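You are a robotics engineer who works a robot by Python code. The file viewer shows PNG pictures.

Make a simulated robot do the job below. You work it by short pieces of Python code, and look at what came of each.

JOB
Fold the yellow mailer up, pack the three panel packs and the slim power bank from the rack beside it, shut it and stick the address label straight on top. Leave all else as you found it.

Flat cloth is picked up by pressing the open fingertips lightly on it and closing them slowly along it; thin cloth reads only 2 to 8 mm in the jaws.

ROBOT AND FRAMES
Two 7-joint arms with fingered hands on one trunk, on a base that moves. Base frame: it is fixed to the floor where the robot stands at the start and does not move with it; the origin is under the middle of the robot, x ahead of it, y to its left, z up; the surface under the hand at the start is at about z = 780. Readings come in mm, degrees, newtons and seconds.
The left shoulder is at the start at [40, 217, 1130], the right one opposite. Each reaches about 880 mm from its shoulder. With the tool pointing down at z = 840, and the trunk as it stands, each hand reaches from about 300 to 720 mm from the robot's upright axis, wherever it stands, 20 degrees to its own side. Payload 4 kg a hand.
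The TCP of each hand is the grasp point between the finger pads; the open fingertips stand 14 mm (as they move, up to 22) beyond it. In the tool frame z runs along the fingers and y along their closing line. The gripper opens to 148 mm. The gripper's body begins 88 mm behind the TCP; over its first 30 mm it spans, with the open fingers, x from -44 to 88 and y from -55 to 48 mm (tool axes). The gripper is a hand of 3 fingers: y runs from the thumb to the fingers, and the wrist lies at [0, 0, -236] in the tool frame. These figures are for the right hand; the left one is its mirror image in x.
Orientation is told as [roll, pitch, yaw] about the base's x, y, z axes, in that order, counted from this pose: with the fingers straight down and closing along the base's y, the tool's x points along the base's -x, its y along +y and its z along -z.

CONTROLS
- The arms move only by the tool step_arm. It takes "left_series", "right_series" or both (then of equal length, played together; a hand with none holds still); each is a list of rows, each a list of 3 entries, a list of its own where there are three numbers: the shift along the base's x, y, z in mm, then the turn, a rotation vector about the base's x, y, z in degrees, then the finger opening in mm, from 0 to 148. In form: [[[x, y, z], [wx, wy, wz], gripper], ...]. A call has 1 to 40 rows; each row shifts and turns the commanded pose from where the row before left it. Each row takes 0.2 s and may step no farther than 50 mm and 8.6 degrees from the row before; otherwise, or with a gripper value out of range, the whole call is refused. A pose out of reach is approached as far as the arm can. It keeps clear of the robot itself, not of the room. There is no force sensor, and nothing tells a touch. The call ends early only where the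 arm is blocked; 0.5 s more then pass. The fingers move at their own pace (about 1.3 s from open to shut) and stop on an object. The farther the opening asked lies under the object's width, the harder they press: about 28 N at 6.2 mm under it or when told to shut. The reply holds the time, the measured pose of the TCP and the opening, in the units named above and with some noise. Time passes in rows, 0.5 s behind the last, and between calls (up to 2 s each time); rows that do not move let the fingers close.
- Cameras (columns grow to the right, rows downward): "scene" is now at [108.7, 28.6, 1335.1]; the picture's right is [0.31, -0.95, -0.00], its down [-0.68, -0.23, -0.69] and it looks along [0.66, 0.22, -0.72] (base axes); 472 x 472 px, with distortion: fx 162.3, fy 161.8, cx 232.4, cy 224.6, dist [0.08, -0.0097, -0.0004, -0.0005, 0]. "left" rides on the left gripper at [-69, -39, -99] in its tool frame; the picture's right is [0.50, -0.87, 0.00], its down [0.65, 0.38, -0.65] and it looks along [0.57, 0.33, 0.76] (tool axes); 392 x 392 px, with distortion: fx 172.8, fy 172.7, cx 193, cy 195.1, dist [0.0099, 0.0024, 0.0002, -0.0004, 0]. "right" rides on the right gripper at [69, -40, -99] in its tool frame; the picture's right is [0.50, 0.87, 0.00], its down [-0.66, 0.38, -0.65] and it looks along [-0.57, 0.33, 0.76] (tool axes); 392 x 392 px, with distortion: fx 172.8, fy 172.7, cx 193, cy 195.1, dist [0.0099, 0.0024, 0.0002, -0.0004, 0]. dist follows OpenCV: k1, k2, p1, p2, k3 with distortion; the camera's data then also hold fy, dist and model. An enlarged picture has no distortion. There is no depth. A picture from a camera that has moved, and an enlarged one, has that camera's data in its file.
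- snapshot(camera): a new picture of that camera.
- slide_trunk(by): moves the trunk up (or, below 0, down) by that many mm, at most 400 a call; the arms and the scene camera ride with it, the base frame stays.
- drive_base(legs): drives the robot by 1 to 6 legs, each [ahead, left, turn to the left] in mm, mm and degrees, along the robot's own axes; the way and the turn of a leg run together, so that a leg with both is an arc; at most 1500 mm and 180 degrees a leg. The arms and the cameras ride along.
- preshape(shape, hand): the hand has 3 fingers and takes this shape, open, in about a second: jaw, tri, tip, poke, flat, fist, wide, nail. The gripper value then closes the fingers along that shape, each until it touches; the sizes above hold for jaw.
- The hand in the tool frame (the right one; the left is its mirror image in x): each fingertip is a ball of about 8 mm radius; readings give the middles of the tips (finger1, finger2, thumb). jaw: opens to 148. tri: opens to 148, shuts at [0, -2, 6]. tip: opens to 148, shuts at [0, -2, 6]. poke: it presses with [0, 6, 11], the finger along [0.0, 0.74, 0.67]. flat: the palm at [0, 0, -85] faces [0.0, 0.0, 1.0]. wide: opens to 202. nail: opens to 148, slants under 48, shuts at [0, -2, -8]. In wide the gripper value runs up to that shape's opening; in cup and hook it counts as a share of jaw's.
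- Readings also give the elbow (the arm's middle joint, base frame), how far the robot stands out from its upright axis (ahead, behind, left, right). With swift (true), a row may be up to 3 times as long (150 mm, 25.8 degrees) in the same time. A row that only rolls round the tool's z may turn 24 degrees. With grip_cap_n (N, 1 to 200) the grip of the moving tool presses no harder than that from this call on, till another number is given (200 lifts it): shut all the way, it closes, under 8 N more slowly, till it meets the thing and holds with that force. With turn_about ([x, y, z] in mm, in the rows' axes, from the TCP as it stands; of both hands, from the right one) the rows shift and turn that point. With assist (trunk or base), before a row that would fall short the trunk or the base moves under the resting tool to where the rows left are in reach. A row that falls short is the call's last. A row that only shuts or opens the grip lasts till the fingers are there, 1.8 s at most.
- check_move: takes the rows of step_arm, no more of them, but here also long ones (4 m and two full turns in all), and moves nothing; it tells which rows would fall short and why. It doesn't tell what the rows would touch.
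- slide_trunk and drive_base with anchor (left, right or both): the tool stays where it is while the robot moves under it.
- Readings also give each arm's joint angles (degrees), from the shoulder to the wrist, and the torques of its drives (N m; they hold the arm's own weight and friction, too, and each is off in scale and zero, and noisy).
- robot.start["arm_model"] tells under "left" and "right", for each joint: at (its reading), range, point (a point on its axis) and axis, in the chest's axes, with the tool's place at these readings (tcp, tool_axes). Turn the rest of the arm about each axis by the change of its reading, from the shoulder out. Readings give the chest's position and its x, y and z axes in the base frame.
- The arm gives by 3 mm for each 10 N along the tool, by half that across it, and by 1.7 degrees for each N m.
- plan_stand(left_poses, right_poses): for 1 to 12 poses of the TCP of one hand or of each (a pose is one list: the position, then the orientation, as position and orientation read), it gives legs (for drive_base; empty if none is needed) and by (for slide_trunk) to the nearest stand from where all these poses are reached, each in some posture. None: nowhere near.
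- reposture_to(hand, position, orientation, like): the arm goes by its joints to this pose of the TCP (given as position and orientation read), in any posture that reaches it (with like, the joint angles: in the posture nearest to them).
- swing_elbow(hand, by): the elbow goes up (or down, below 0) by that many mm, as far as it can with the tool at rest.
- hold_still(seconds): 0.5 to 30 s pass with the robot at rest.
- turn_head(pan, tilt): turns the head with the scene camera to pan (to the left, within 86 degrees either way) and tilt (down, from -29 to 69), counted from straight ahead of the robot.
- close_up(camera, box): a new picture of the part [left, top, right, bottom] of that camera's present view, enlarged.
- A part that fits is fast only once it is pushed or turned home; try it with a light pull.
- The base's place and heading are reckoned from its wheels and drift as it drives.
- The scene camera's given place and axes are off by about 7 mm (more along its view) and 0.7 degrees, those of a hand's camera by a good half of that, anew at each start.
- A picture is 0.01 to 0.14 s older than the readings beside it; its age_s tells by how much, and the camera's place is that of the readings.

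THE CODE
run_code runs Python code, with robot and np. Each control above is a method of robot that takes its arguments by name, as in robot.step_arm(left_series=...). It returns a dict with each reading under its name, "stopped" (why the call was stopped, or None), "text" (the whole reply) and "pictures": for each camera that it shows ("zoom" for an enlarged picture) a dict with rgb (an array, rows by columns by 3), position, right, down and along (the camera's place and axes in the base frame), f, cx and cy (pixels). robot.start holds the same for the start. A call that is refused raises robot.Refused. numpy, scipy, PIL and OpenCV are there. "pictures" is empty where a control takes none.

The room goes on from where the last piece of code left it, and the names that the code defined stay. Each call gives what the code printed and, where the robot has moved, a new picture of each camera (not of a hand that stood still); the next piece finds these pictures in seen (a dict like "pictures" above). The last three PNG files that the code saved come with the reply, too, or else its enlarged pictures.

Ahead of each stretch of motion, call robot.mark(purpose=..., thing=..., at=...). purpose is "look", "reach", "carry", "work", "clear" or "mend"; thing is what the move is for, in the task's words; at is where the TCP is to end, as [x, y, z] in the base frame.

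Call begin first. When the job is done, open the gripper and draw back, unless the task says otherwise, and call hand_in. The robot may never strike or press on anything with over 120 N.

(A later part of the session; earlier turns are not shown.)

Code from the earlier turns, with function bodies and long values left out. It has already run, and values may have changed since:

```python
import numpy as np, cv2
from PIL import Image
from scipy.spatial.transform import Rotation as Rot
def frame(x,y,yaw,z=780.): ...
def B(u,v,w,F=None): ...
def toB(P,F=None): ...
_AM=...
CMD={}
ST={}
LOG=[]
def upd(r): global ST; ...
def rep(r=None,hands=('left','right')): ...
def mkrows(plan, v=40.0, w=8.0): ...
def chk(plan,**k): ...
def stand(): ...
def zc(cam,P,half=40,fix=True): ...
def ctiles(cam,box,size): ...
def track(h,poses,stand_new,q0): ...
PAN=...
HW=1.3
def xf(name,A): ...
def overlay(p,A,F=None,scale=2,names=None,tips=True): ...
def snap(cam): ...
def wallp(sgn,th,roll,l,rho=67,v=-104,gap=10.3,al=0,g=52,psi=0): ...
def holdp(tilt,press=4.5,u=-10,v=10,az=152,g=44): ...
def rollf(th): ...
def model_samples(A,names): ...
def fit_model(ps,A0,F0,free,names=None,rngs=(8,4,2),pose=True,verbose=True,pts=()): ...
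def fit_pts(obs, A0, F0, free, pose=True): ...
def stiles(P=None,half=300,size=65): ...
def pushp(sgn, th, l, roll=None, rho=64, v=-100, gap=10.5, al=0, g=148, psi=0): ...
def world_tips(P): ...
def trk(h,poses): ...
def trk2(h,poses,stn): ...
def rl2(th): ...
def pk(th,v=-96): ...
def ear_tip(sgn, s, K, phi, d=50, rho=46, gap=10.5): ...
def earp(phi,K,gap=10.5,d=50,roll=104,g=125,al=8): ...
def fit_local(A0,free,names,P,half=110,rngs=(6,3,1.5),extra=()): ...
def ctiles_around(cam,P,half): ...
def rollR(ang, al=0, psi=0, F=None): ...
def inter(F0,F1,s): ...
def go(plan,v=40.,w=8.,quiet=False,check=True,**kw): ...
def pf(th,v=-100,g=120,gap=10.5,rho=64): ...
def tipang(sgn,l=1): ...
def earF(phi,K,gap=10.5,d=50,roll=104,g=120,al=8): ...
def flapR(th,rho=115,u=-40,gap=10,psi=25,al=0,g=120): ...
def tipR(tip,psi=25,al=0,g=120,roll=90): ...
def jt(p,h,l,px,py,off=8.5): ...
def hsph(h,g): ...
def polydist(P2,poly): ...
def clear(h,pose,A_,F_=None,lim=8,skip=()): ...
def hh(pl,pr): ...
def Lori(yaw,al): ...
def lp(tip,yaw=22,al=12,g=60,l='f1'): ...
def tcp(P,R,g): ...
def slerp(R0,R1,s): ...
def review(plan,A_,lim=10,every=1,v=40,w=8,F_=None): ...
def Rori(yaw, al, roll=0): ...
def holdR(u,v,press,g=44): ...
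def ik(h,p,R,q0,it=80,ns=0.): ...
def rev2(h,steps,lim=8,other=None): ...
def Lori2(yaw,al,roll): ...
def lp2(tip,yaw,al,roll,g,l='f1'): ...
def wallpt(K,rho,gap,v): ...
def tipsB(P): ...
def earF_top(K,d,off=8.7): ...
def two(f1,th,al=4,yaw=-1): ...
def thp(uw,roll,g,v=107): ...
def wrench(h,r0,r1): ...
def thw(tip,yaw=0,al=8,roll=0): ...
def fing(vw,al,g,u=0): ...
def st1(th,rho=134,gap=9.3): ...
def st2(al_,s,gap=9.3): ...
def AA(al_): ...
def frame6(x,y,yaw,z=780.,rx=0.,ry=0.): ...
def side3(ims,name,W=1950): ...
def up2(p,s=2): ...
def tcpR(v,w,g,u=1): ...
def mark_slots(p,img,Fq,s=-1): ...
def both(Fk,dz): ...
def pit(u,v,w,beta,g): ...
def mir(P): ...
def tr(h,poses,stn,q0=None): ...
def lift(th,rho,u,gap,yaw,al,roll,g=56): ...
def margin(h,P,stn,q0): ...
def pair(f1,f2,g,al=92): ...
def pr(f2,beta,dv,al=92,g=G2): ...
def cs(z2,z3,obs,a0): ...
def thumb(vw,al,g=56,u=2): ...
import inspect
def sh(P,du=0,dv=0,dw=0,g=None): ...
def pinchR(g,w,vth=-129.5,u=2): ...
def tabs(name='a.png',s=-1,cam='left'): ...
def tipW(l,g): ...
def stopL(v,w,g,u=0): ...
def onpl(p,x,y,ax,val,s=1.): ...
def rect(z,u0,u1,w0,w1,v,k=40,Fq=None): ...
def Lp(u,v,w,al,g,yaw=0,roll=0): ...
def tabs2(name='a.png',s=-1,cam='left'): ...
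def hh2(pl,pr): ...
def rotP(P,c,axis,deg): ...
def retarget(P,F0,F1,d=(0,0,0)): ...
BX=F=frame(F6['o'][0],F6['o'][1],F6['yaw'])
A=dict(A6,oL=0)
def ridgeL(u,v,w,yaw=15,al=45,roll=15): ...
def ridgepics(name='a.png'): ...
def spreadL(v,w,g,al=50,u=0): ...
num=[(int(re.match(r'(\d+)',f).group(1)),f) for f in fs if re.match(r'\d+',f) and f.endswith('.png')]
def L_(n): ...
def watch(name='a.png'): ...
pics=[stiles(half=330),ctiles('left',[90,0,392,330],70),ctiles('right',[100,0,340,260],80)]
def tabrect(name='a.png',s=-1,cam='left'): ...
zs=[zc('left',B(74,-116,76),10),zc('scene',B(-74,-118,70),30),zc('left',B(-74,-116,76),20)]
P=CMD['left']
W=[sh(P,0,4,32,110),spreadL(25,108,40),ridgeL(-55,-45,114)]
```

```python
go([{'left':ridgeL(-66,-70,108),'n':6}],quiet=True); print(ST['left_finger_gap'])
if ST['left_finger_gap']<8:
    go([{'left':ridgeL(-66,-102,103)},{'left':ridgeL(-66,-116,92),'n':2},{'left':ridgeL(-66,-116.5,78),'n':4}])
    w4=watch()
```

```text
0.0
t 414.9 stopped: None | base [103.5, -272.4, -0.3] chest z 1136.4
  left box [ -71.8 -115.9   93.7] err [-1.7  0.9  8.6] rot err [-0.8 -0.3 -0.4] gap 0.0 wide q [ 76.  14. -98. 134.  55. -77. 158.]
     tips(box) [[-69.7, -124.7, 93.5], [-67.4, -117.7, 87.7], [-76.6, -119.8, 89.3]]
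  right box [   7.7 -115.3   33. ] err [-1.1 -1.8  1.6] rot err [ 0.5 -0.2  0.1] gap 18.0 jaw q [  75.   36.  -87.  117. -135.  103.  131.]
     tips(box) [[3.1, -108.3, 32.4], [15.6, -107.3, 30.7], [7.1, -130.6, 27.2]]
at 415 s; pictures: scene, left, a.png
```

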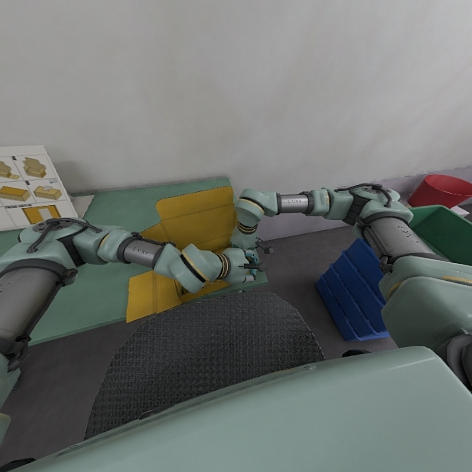

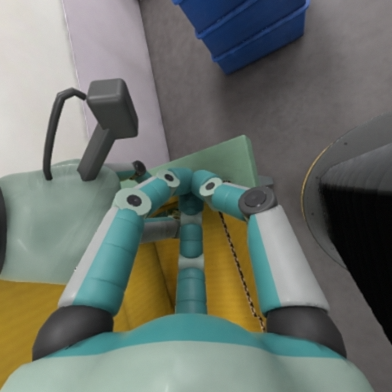

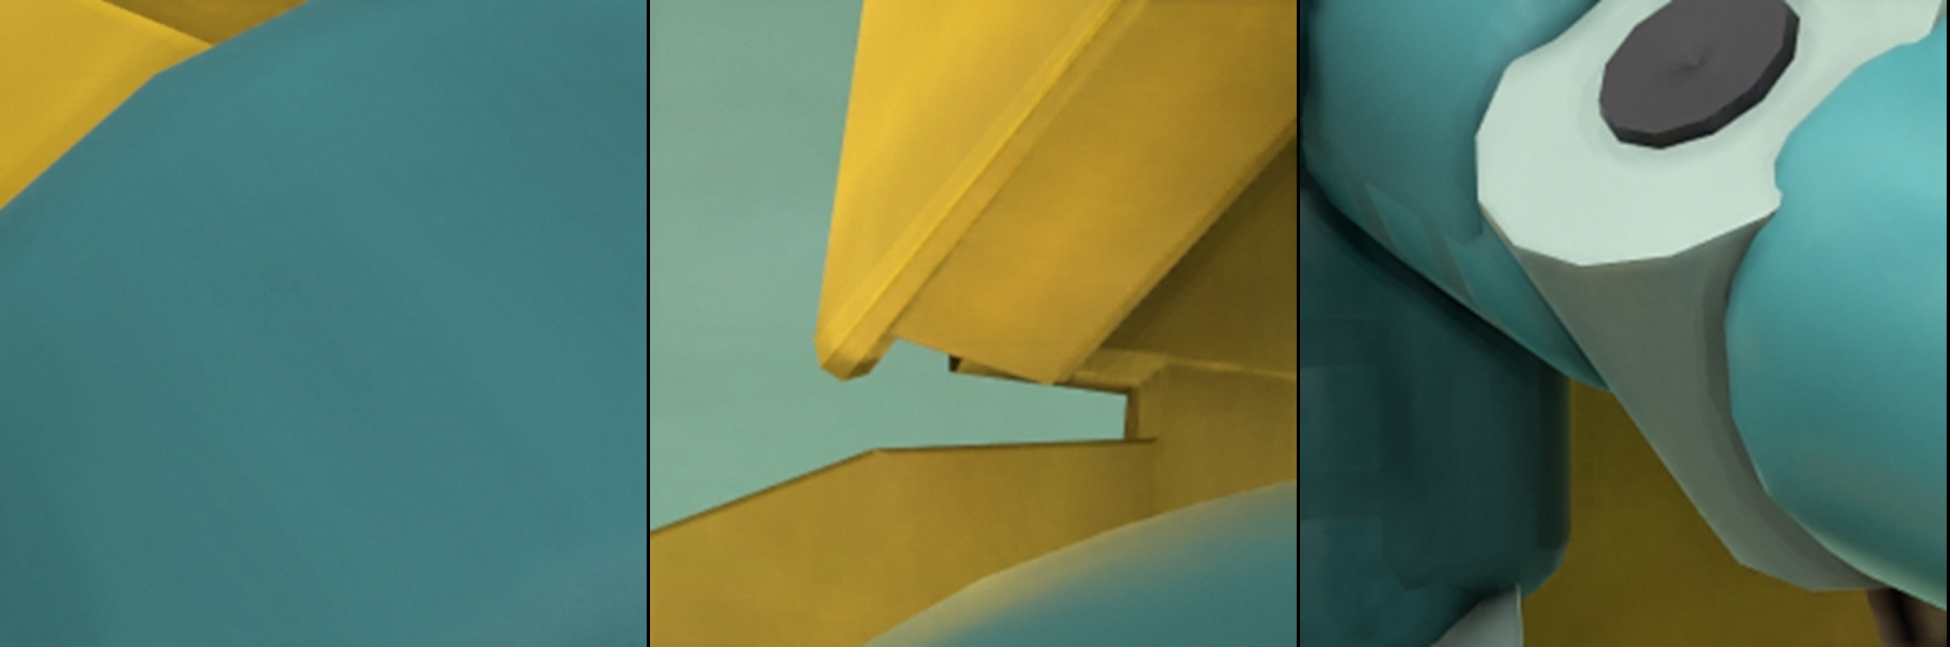

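```python
go([{'left':ridgeL(-66,-113,75.5),'n':3}],quiet=True)
upd(robot.hold_still(seconds=4)); rep()
w5=watch()
```

```text
t 420.0 stopped: None | base [103.5, -272.4, -0.3] chest z 1136.3
  left box [ -71.6 -114.2   91.1] err [-1.5 -0.9  8.5] rot err [-0.9 -0.1 -0.5] gap 0.0 wide q [ 76.  15. -99. 134.  54. -76. 157.]
     tips(box) [[-69.9, -124.4, 91.2], [-66.7, -115.6, 86.6], [-76.4, -118.1, 86.7]]
  right box [   7.7 -115.5   32.7] err [-1.  -2.   1.3] rot err [ 0.5 -0.2  0.1] gap 17.5 jaw q [  75.   36.  -87.  116. -135.  103.  131.]
     tips(box) [[3.5, -109.8, 31.6], [15.7, -107.5, 30.4], [7.2, -130.8, 26.9]]
at 420 s; pictures: scene, a.png
```

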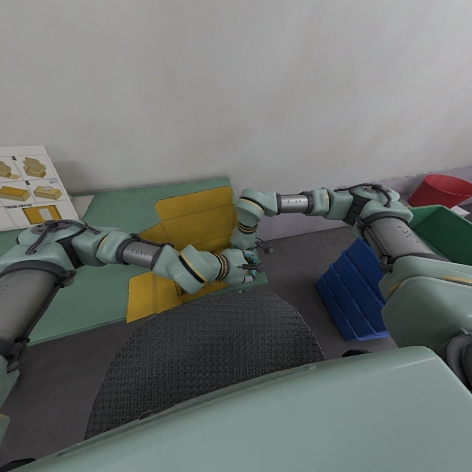

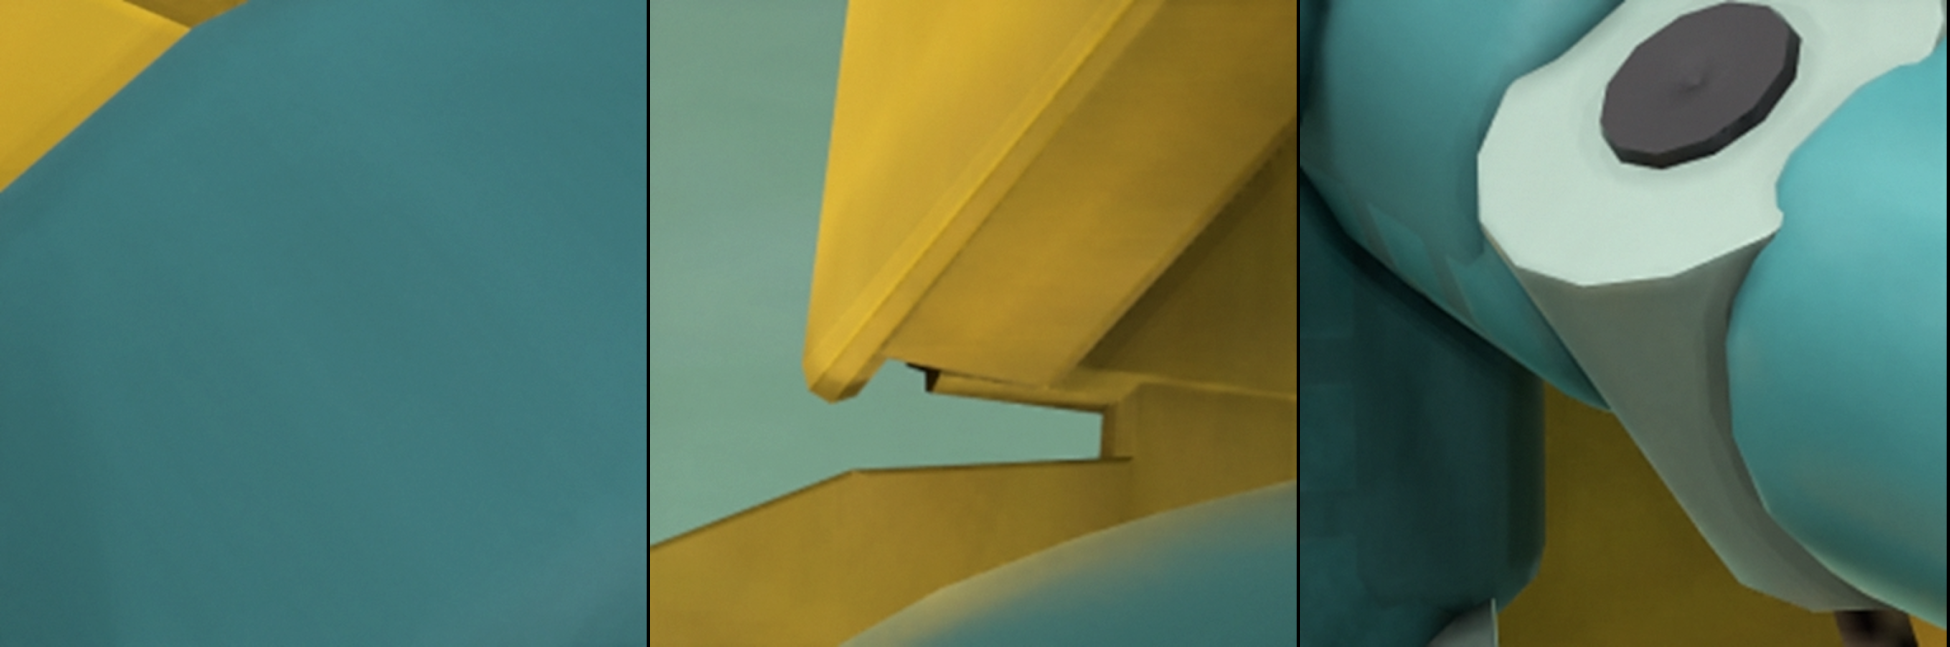

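```python
robot.mark(purpose='clear',thing='right side wall of the yellow mailer',at=Lp(-35,40,125,42,0,5,8)[0].tolist())
go([{'left':ridgeL(-66,-113,98),'n':2},{'left':ridgeL(-58,-50,114)},{'left':Lp(-35,40,125,42,0,5,8)}],quiet=True)
w6=watch('b.png')
P=CMD['right']
go([{'right':sh(P,0,5,2,52),'n':3,'ramp':True}],grip_cap_n=28)
w7=watch(); tabrect('c.png')
```

```text
t 423.5 stopped: None | base [103.5, -272.4, -0.3] chest z 1136.4
  left box [-33.7  39.8 124.3] err [ 1.3 -0.2 -0.7] rot err [-0.1  0.1 -0.3] gap 0.0 wide q [  87.   49. -105.  140.   66.  -41.  106.]
     tips(box) [[-33.5, 30.0, 124.1], [-29.2, 36.8, 118.0], [-38.9, 37.1, 119.5]]
  right box [   6.5 -107.3   33.4] err [-2.3  1.2 -0. ] rot err [ 0.6  0.2 -0. ] gap 50.8 jaw q [  75.   35.  -87.  116. -135.  104.  132.]
     tips(box) [[-19.3, -90.9, 29.3], [33.5, -91.5, 28.8], [4.8, -141.0, 25.3]]
elev 49.994491084771646
at 424 s; pictures: scene, right, left, b.png, a.png, c.png
```

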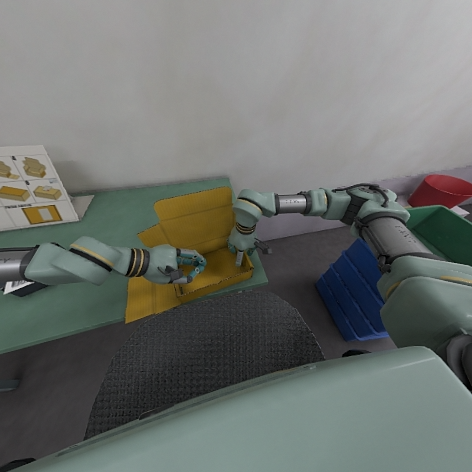

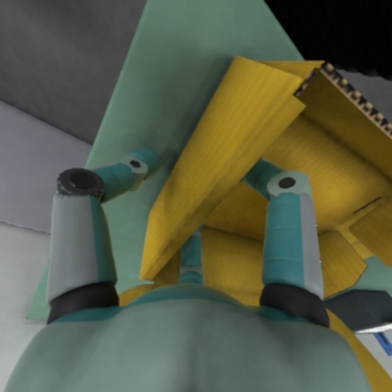

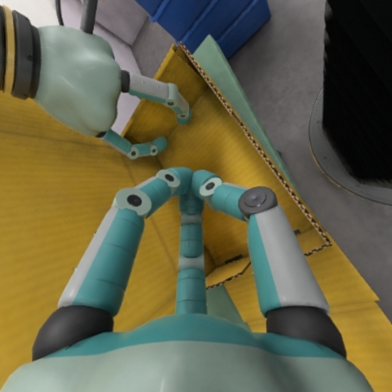

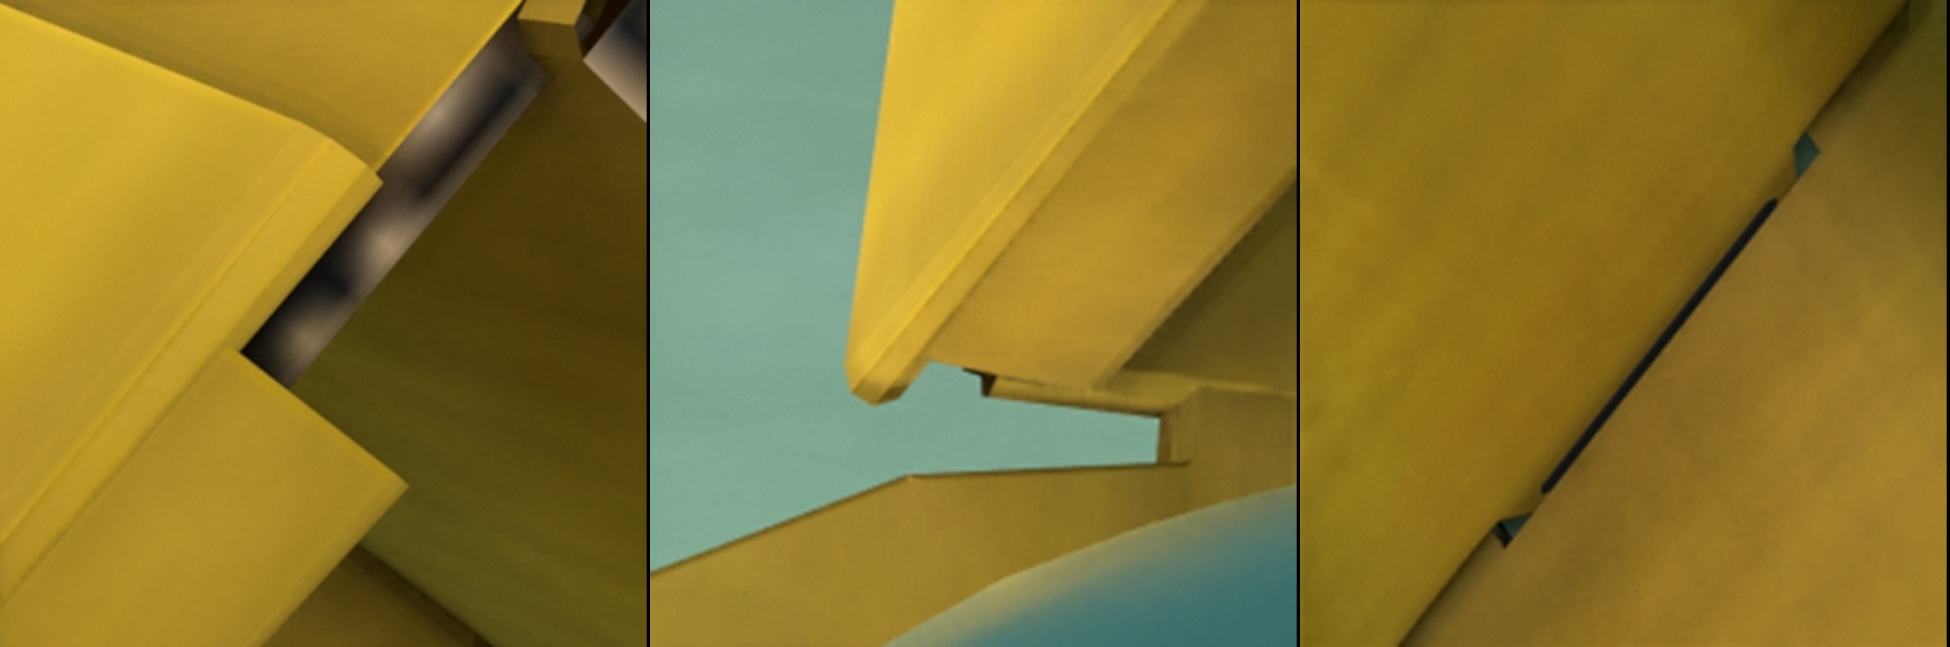

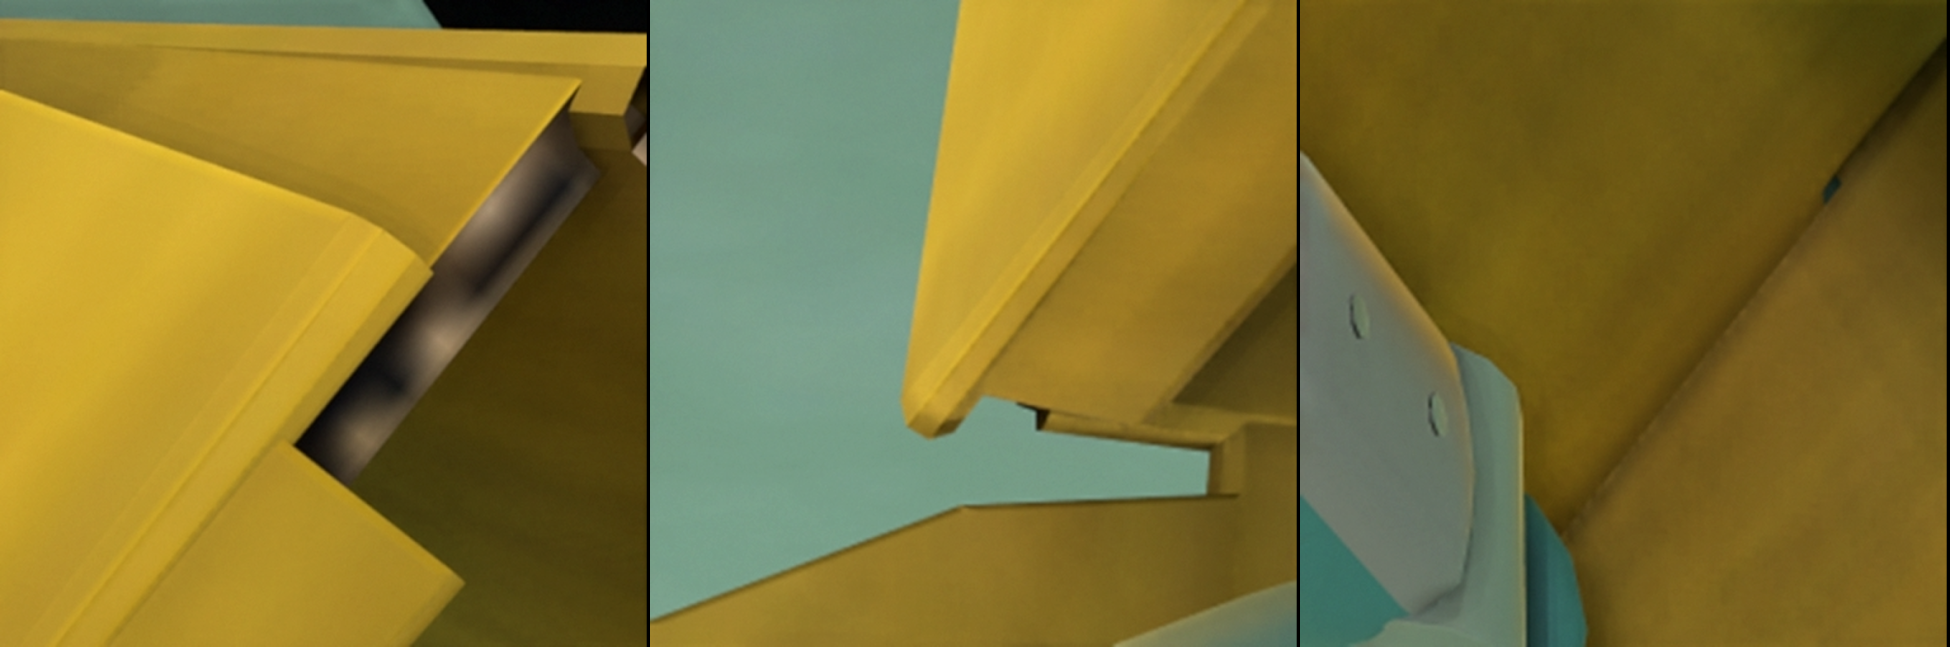

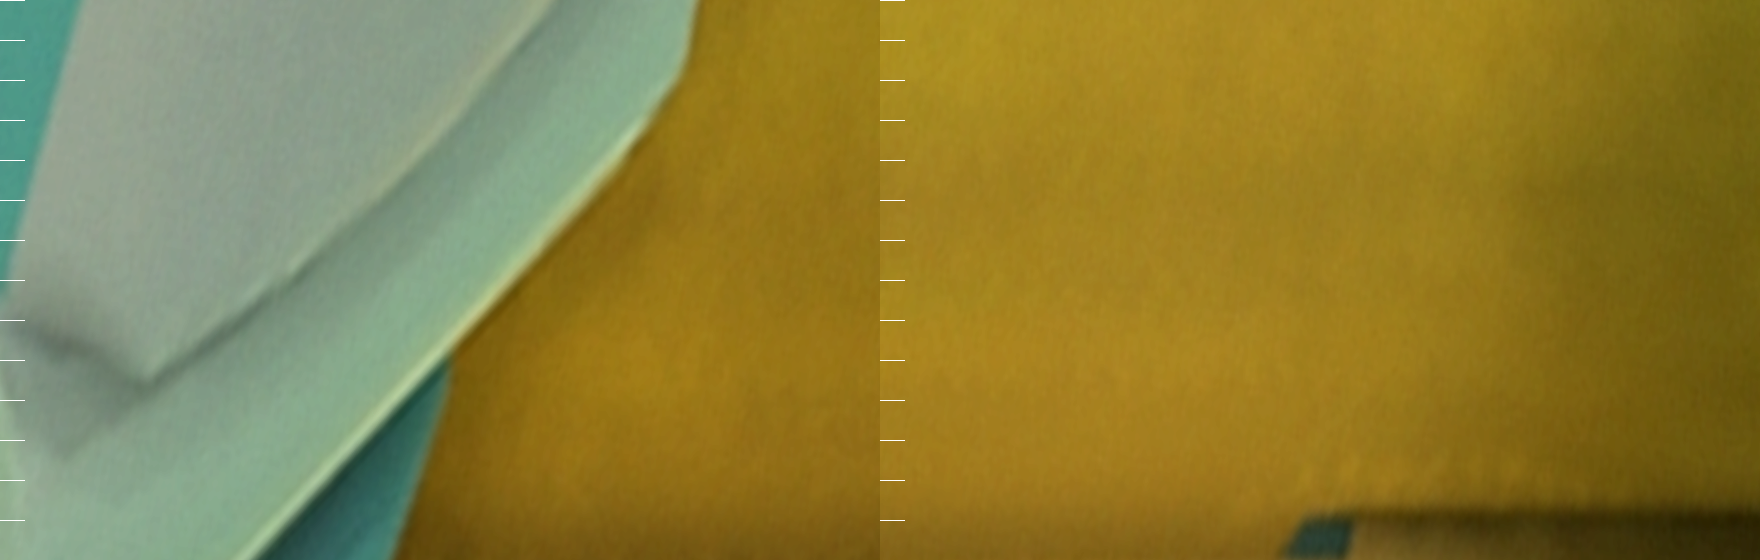

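```python
def L_(n,s=480):
    f=[f for k,f in num if k==n and 'zoom' in f]; return np.array(Image.open('pics/'+f[0]).convert('RGB').resize((s,s))) if f else np.zeros((s,s,3),np.uint8)
Image.fromarray(np.vstack([np.hstack([L_(n) for n in r]) for r in ((1485,1487,1489,1492),(1494,1496,1529,1531),(1533,1551,1553,1555))])).save('a.png')
```

```text
at 424 s; pictures: a.png
```

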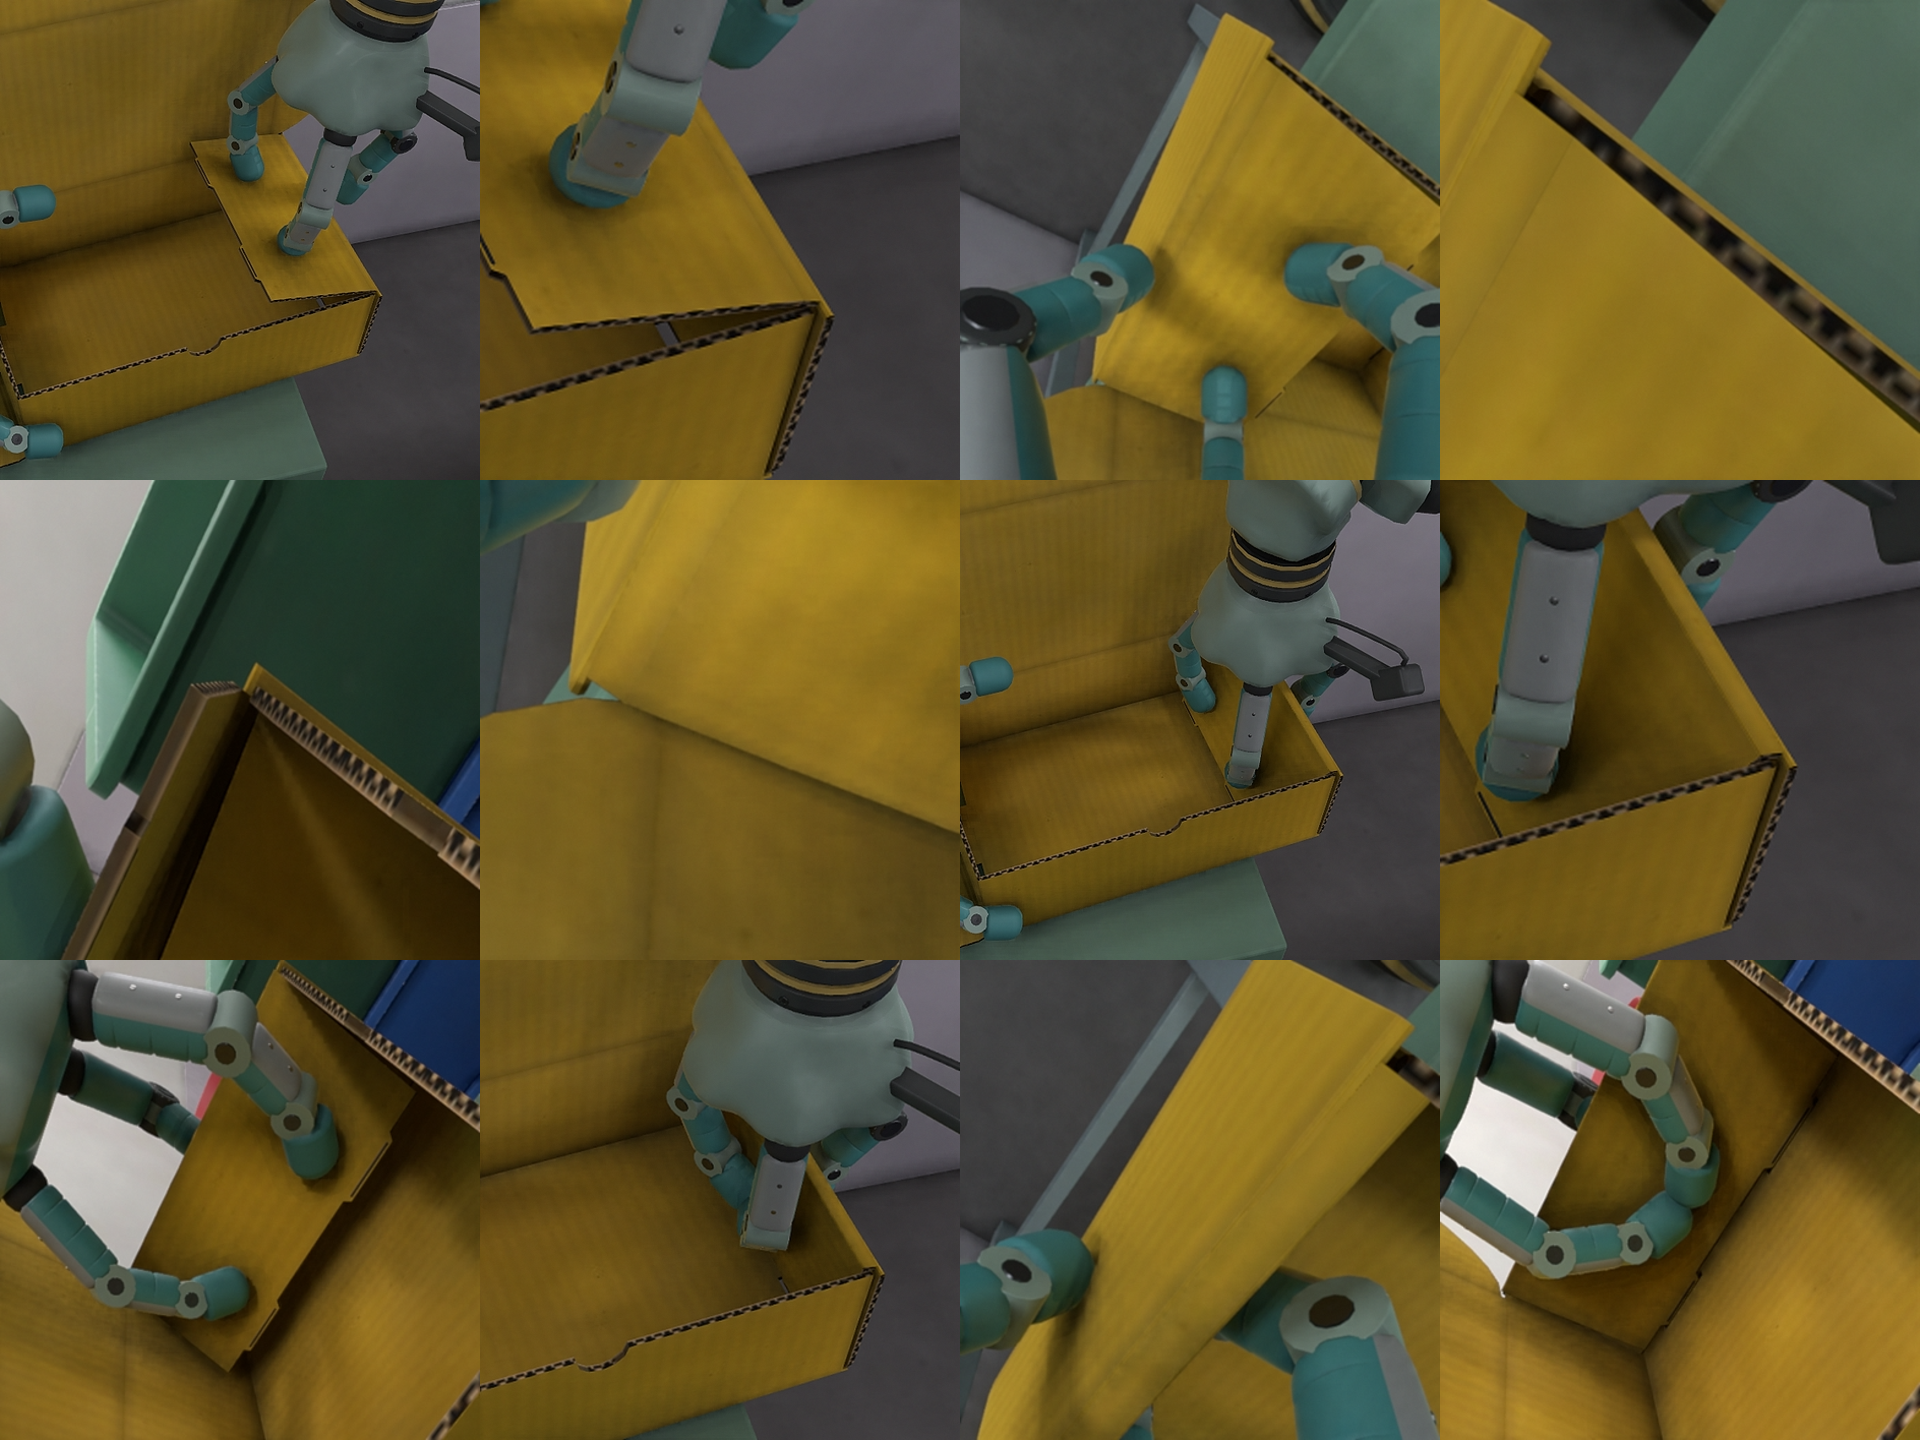

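```python
pics=[stiles(half=330),ctiles('left',[90,0,392,390],70),ctiles('right',[100,0,392,360],80)]
A6,F6=fit6(pics,dict(A,oR=90,sR=87,iR=93,F=84,K=90,lid=0),BX,['F','lid','oL','eFL','eKL'],rngs=(6,3,2))
BX=F=frame(F6['o'][0],F6['o'][1],F6['yaw']); A=dict(A6,oL=0)
print([np.round(B(u,v,0)[:2]) for u,v in ((-78,121),(-78,196),(-74,203),(-71,276))])
z2=zc('scene',B(0,60,40),280); Image.fromarray(overlay(z2,A,BX)).save('a.png')
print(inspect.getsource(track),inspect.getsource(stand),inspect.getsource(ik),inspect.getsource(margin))
```

```text
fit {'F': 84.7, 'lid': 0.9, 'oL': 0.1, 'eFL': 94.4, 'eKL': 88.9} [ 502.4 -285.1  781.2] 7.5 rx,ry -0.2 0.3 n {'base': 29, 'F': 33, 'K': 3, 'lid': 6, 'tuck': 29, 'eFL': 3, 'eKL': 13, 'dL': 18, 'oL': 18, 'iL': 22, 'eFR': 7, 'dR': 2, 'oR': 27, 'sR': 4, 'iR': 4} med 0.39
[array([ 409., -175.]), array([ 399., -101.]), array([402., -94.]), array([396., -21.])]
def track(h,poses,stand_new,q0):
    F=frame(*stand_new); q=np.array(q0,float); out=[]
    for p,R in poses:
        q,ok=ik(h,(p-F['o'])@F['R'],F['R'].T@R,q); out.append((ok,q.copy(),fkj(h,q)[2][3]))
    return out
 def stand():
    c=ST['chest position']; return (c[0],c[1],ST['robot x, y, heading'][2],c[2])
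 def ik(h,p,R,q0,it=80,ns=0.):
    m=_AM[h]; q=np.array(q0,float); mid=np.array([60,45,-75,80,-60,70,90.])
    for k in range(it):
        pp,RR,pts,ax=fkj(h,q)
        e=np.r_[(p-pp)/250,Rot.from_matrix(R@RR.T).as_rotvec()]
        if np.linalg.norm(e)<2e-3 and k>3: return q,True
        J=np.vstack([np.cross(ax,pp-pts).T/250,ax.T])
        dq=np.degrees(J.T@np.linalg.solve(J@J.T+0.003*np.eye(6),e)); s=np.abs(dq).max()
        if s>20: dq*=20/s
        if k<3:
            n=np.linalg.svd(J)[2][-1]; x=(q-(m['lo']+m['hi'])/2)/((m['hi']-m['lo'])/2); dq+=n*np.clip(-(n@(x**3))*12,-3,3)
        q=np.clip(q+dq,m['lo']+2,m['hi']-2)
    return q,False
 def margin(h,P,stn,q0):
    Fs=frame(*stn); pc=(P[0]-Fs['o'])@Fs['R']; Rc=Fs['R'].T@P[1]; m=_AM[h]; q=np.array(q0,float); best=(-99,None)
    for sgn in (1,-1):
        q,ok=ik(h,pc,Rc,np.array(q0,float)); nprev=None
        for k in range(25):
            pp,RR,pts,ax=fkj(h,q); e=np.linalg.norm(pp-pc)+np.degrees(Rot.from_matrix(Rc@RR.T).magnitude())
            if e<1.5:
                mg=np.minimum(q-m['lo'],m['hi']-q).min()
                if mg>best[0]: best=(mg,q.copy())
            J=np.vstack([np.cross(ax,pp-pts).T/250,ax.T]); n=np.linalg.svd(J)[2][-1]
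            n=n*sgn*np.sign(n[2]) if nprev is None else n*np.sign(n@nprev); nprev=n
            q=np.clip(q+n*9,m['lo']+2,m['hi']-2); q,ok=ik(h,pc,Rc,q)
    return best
at 424 s; pictures: a.png
```

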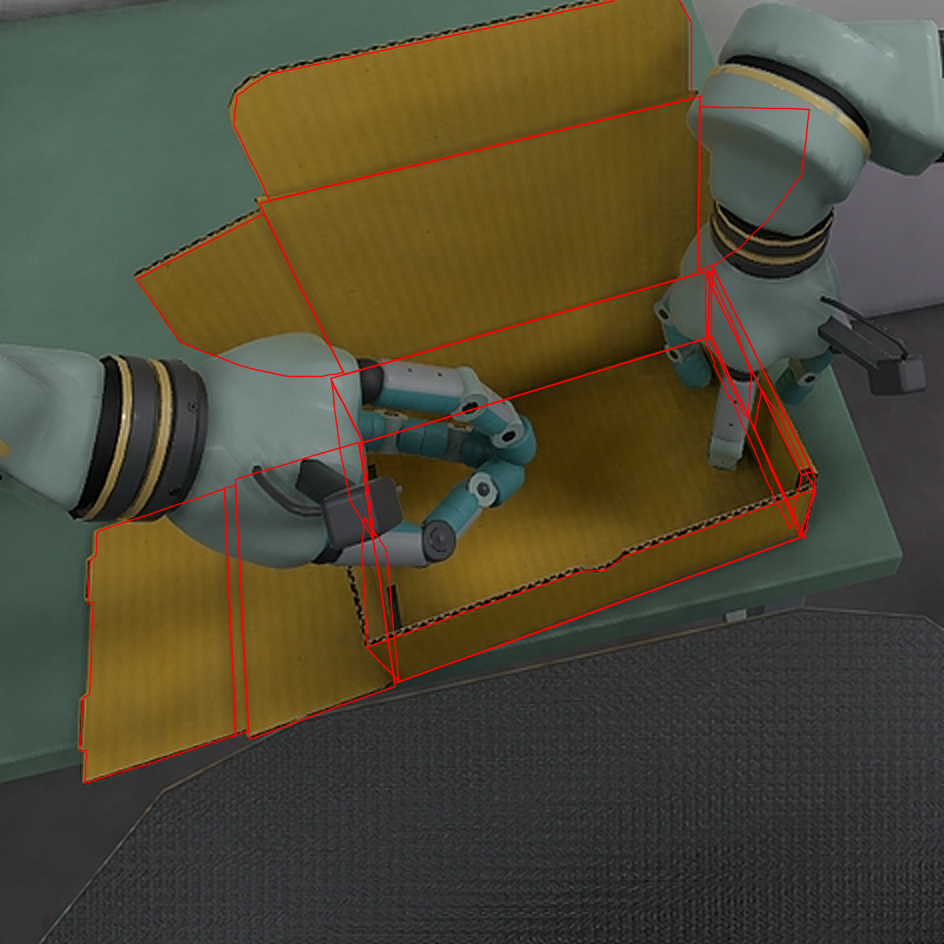

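```python
A.update(eFL=86,eKL=89)
def clr(h,pose,A_,names=None,table=True):
    p,R,g=pose; nm,C,r=hsph(h,g); W=p+C@R.T; Q=(W-BX['o'])@BX['R']; out={}
    for n in names or PAN:
        Rn,t=xf(n,A_); L=(Q-t)@Rn; out[n]=(np.hypot(polydist(L[:,:2],PAN[n][3]),L[:,2]-HW)-1.3-r).min()
    dx=np.maximum(np.maximum(420-W[:,0],W[:,0]-1100),0); dy=np.maximum(np.maximum(-468-W[:,1],W[:,1]-900),0); dz=np.maximum(np.maximum(W[:,2]-780,755-W[:,2]),0)
    out['table']=(np.sqrt(dx**2+dy**2+dz**2)-r).min(); return out
s0=stand(); res=[]
for yaw in (5,12,20,28):
 for al in (-5,5,15):
  for roll in (0,15,30):
   for rho in (125,140):
    P=lift(0,rho,-66,9.5,yaw,al,roll); c=clr('left',P,A,['iL','oL'])
    P2=lift(0,rho,-66,9.5-min(c['iL'],0)+4,yaw,al,roll); c2=clr('left',P2,A,['iL','oL'])
    if c2['table']>4 and c2['iL']>1:
        res.append((yaw,al,roll,rho,round(c['iL'],1),round(c2['table'],1),[round(margin('left',P2,(s0[0]-b,s0[1]+l,s0[2],s0[3]),[40,60,-70,110,-30,40,120])[0]) for b,l in ((0,0),(70,0),(70,100))]))
for r in res: print(r)
```

```text
(12, -5, 30, 140, np.float64(-4.6), np.float64(4.2), [54, 62, 50])
(20, -5, 0, 140, np.float64(0.1), np.float64(5.2), [44, 50, 40])
(20, -5, 15, 140, np.float64(-1.8), np.float64(5.7), [47, 53, 43])
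(20, -5, 30, 125, np.float64(-6.3), np.float64(4.8), [48, 55, 46])
(20, -5, 30, 140, np.float64(-4.3), np.float64(6.8), [50, 56, 46])
(20, 5, 0, 140, np.float64(-1.6), np.float64(5.2), [36, 42, 32])
(20, 5, 15, 140, np.float64(-4.4), np.float64(5.4), [38, 44, 34])
(20, 5, 30, 125, np.float64(-10.2), np.float64(4.4), [40, 46, 37])
(20, 5, 30, 140, np.float64(-7.0), np.float64(6.3), [41, 47, 37])
(20, 15, 0, 140, np.float64(-4.1), np.float64(5.0), [28, 34, 24])
(20, 15, 15, 140, np.float64(-7.0), np.float64(5.0), [30, 36, 27])
(20, 15, 30, 140, np.float64(-9.5), np.float64(5.7), [33, 39, 29])
(28, -5, 0, 125, np.float64(0.1), np.float64(5.9), [39, 43, 36])
(28, -5, 0, 140, np.float64(0.1), np.float64(7.8), [40, 45, 36])
(28, -5, 15, 125, np.float64(-2.7), np.float64(6.3), [41, 46, 39])
(28, -5, 15, 140, np.float64(-1.6), np.float64(8.3), [43, 48, 39])
(28, -5, 30, 125, np.float64(-6.3), np.float64(7.1), [45, 50, 42])
(28, -5, 30, 140, np.float64(-4.1), np.float64(9.1), [46, 51, 42])
(28, 5, 0, 125, np.float64(-3.6), np.float64(5.9), [31, 35, 28])
(28, 5, 0, 140, np.float64(-1.5), np.float64(7.8), [32, 37, 28])
(28, 5, 15, 125, np.float64(-7.5), np.float64(6.0), [33, 38, 30])
(28, 5, 15, 140, np.float64(-4.1), np.float64(8.0), [34, 39, 30])
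(28, 5, 30, 125, np.float64(-10.2), np.float64(6.8), [36, 41, 33])
(28, 5, 30, 140, np.float64(-6.7), np.float64(8.8), [37, 42, 33])
(28, 15, 0, 125, np.float64(-8.4), np.float64(5.6), [23, 28, 20])
(28, 15, 0, 140, np.float64(-3.9), np.float64(7.6), [24, 29, 20])
(28, 15, 15, 140, np.float64(-6.7), np.float64(7.4), [26, 31, 23])
(28, 15, 30, 140, np.float64(-9.0), np.float64(8.0), [29, 34, 25])
at 424 s; pictures: none, as the robot has not moved
```

```python
def st3(a,s,gap=9.3):
    t=np.radians(a); return (-120.7+s*np.sin(t)-gap*np.cos(t),76.9+s*np.cos(t)+gap*np.sin(t))
def fL(vw,al,g=56,u=0): return mir(fing(vw,al,g,u))
appr=[(lift(0,128,-100,-75,18,15,25),{}),(lift(0,142,-98,-15,22,0,15),{}),(lift(0,142,-92,17,24,-5,12),{}),(lift(0,140,-66,17,24,-5,12),{})]
rise=[(lift(4,138,-66,10,24,-5,12),dict(oL=4)),(lift(14,135,-62,9.5,22,-3,16),dict(oL=14)),(lift(26,134,-52,9.5,17,3,22),dict(oL=26)),(lift(38,134,-25,9.5,9,11,27),dict(oL=38)),
      (lift(50,134,10,9.5,3,19,30),dict(oL=50)),(fL(st1(62),26,u=0),dict(oL=62)),(fL(st1(76),34),dict(oL=76)),(fL(st1(89),41),dict(oL=89))]
roll_=[(fL(st3(a,s),al),dict(oL=90,sL=a)) for a,s,al in ((18,53,44),(38,49,47),(58,45,53),(75,41,60),(90,39,64))]
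die=[(fL(vw,al),dict(oL=90,sL=sl,iL=il)) for vw,al,sl,il in (((-79.6,75.5),70,103,2),((-77,60),80,102,24),((-76,45),88,100,42),((-76,34),90,98,52))]
HR=tcpR(-25,8.5,44,0)
rev2('left',appr+rise+roll_+die,other=HR,lim=6)
print(clear('right',HR,A))
chk([{'left':s[0],'v':4000,'w':180} for s in appr+rise+roll_+die])
```

```text
[-134, 248, 63] NO [-25, 93, -46, 132, -131, -38, 170] hh 234 {} 
   [-132, 255, 7] NO [57, 70, -145, 111, -104, -81, 170] hh 242 {} 
   [-126, 253, -24] NO [49, 60, -145, 101, -94, -97, 170] hh 243 {} 
   [-100, 251, -24] NO [52, 60, -145, 100, -93, -95, 170] hh 232 {} 
   [-100, 250, -7] NO [55, 62, -145, 104, -95, -92, 170] hh 228 {'oL': 4} f1.d/iL:0 f1.tip/iL:1 f1.m/iL:3
   [-96, 246, 15] NO [61, 66, -145, 109, -101, -83, 170] hh 221 {'oL': 14} f1.tip/iL:0 f1.d/iL:0 f1.m/iL:3
   [-86, 242, 38] NO [74, 74, -145, 116, -114, -65, 170] hh 214 {'oL': 26} f1.tip/iL:0 f1.d/iL:1 f1.m/iL:4
   [-58, 236, 61] NO [98, 79, -145, 121, -136, -45, 170] hh 206 {'oL': 38} f1.tip/iL:0 f1.d/iL:1 f1.m/iL:5 f2.tip/iL:5
   [-22, 224, 83] NO [115, 94, -136, 137, -162, -19, 170] hh 195 {'oL': 50} f2.tip/iL:-2 f2.d/iL:-2 f1.tip/iL:0 f1.d/iL:1 f2.m/iL:1 f1.m/iL:5
   [0, 205, 102]  [106, 72, -143, 118, -16, 35, 55] hh 173 {'oL': 62} f2.tip/iL:-0 f1.tip/iL:0 f2.d/iL:1 f1.d/iL:1
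   [0, 177, 118]  [114, 67, -145, 125, -31, 24, 83] hh 144 {'oL': 76} f1.tip/iL:-0 f2.tip/iL:-0 f1.d/iL:1 f2.d/iL:1
   [0, 149, 125]  [118, 59, -145, 129, -51, 18, 114] hh 115 {'oL': 89} f2.tip/iL:0 f1.tip/iL:0 f2.d/iL:2 f1.d/iL:2
   [0, 130, 121]  [118, 53, -145, 130, -63, 14, 132] hh 96 {'oL': 90, 'sL': 18} f2.tip/iL:0 f1.tip/iL:0 f2.d/iL:3 f1.d/iL:3
   [0, 115, 113]  [118, 48, -145, 131, -79, 12, 152] hh 80 {'oL': 90, 'sL': 38} f1.tip/iL:0 f2.tip/iL:0 f2.d/iL:4 f1.d/iL:4
   [0, 105, 103]  [114, 45, -138, 131, -99, 22, 170] hh 69 {'oL': 90, 'sL': 58} f2.tip/iL:-0 f1.tip/iL:-0 th.tip/oL:1 th.tip/sL:1 f1.d/iL:5 f2.d/iL:5
   [0, 102, 93]  [104, 46, -123, 131, -109, 43, 170] hh 67 {'oL': 90, 'sL': 75} f2.tip/iL:-0 f1.tip/iL:-0 th.tip/oL:0 th.tip/sL:3 th.tip/eFL:4 f2.d/iL:5 f1.d/iL:5
   [0, 101, 84]  [100, 45, -117, 130, -112, 51, 170] hh 66 {'oL': 90, 'sL': 90} f1.tip/iL:0 f2.tip/iL:0 th.tip/oL:0 th.tip/eKL:3 th.tip/eFL:3 f1.d/iL:5 f2.d/iL:5
   [0, 99, 75]  [97, 41, -113, 129, -116, 62, 170] hh 63 {'oL': 90, 'sL': 103, 'iL': 2} f1.tip/iL:-0 f2.tip/iL:-0 th.tip/oL:0 th.tip/eKL:3 th.tip/eFL:3 f1.d/iL:4 f2.d/iL:4
   [0, 96, 63]  [95, 34, -110, 126, -119, 75, 169] hh 55 {'oL': 90, 'sL': 102, 'iL': 24} f1.tip/iL:0 f2.tip/iL:0 th.tip/oL:0 th.tip/eFL:2 th.tip/eKL:2 th.d/oL:4 f1.d/iL:4
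   [0, 94, 50]  [93, 29, -108, 123, -123, 86, 168] hh 48 {'oL': 90, 'sL': 100, 'iL': 42} th.tip/oL:-0 th.tip/eFL:2 f1.tip/iL:2 f2.tip/iL:2 th.tip/eKL:2 th.d/oL:3 th.d/eFL:4
   [0, 94, 40]  [89, 28, -105, 121, -127, 92, 165] hh 39 {'oL': 90, 'sL': 98, 'iL': 52} th.tip/oL:-0 th.tip/eFL:1 th.tip/eKL:2 f1.tip/iL:3 f2.tip/iL:3 th.d/oL:3 th.d/eFL:4
f1.tip/base:-8 f2.tip/base:-8 th.tip/base:-8 f1.tip/table:-6 f2.tip/table:-6 th.tip/table:-6 f1.d/base:-4
21 rows: left hand would fall short: row 1, 2, 3 (row 1: joint 4 at its end (1 is at the shoulder); short by 217.0 mm and 56.0 degrees; another posture of the arm reaches the last pose; with assist the robot looks for a place from which the rows are in reach)
left fingertips at the last pose, as now bent (base frame): [[483.0, -194.0, 813.0], [494.0, -193.0, 814.0], [488.0, -185.0, 815.0]]
at 424 s; pictures: scene
```

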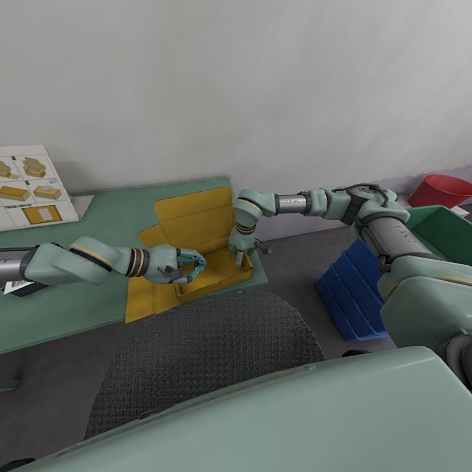

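```python
def dense(h,poses,v=40,w=8):
    rows,ps=mkrows([{h:P} for P in poses],v,w); return [p[:2] for p in ps[h]]
mid=[(Lp(-60,170,140,30,56,8,25),{})]
path=[s[0] for s in mid+appr+rise+roll_+die]
D=dense('left',path); print(len(D))
for b,l,dz in ((0,0,0),(0,0,60),(0,0,110),(70,0,0),(70,0,50),(100,0,0)):
    tr_=track('left',D,(s0[0]-b,s0[1]+l,s0[2],s0[3]+dz),ST['left_joint angles']); Q=np.array([t[1] for t in tr_])
    print((b,l,dz),'fail',sum(not t[0] for t in tr_),'min',np.round(Q.min(0)),'max',np.round(Q.max(0)),'step',np.round(np.abs(np.diff(Q,axis=0)).max()))
print(_AM['left']['lo'],_AM['left']['hi'])
```

```text
40
(0, 0, 0) fail 28 min [  42.   28. -145.  107.   70. -110. -112.] max [168. 145. -84. 142. 162.  -7.  98.] step 87.0
(0, 0, 60) fail 0 min [ -47.   17. -101.   85.   60. -107.  -72.] max [ 71.  84.  21. 138. 157.  -7.  96.] step 29.0
(0, 0, 110) fail 0 min [ -41.   15. -105.   70.   53. -109.  -76.] max [ 64.  78.  20. 132. 159.  -9.  93.] step 47.0
(70, 0, 0) fail 0 min [ -39.   24. -107.   94.   88. -105.  -83.] max [ 89.  84.  17. 134. 159. -14.  77.] step 26.0
(70, 0, 50) fail 0 min [ -32.   18. -108.   82.   81. -106.  -68.] max [ 82.  78.  18. 129. 154. -17.  76.] step 17.0
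(100, 0, 0) fail 0 min [ -29.   22. -110.   91.   99. -106.  -67.] max [ 92.  80.  16. 129. 151. -19.  66.] step 19.0
[ -66.  -23. -147.    2. -164. -164. -172.] [170. 147. 147. 144. 164. 164. 172.]
at 424 s; pictures: none, as the robot has not moved
```

```python
def trunk(by):
    z0=ST['chest position'][2]; r=upd(robot.slide_trunk(by=by)); LOG.append(r)
    for h in ('left','right'): CMD[h][0]=CMD[h][0]+np.array([0,0,by*1.])
    rep(); return r
robot.mark(purpose='reach',thing='floor of the yellow mailer, to hold it; left side flap',at=HR[0].tolist())
trunk(75)
def wp(P0,P1,t,pos,g): return (B(*pos),Rot.from_rotvec(Rot.from_matrix(P1[1]@P0[1].T).as_rotvec()*t).as_matrix()@P0[1],float(g))
m1=Lp(-10,130,175,24,40,0,22); m2=wp(m1,appr[1][0],0.5,(-80,235,105),56)
path=[m1,m2]+[s[0] for s in appr[1:]+rise+roll_+die]
D=dense('left',path); tr_=track('left',D,stand(),ST['left_joint angles']); Q=np.array([t[1] for t in tr_]); print(len(D),[t[0] for t in tr_].count(False)); print(np.round(Q[::3]))
chk([{'left':P} for P in path[:13]])
```

```text
t 425.1 stopped: None | base [103.5, -272.4, -0.3] chest z 1208.3
  left box [-32.8  36.5 199.3] err [ 2.4  0.2 -0.7] rot err [-0.1  0.1 -0.4] gap 0.0 wide q [  88.   49. -105.  140.   67.  -41.  105.]
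     tips(box) [[-32.7, 26.7, 199.1], [-28.3, 33.4, 193.0], [-38.0, 33.8, 194.5]]
  right box [   7.3 -111.9  107.3] err [-0.9  0.4 -1.1] rot err [ 0.6  0.2 -0. ] gap 52.9 jaw q [  75.   35.  -87.  117. -135.  104.  132.]
     tips(box) [[-21.0, -93.6, 102.7], [37.2, -94.9, 102.6], [6.0, -145.3, 98.4]]
36 0
[[  82.   58. -105.  136.   77.  -29.   84.]
 [  45.   73.  -76.  127.  137.  -27.    6.]
 [ -16.   76.  -28.  125.  161.  -27.  -53.]
 [ -39.   50.    0.  114.  152.  -51.  -64.]
 [ -35.   24.   14.   95.  153.  -87.  -74.]
 [ -26.   17.   19.   86.  154.  -98.  -66.]
 [ -26.   21.   20.  101.  144.  -94.  -61.]
 [ -15.   35.   10.  107.  137.  -91.  -53.]
 [   7.   49.  -13.  119.  119.  -83.  -29.]
 [  28.   48.  -39.  126.  102.  -83.   -4.]
 [  45.   43.  -61.  125.   96.  -94.   17.]
 [  60.   35.  -80.  122.   98. -103.   33.]]
26 rows: every row is in reach
left fingertips at the last pose, as now bent (base frame): [[479.0, -145.0, 902.0], [489.0, -144.0, 903.0], [484.0, -138.0, 897.0]]
at 425 s; pictures: scene, right, left
```

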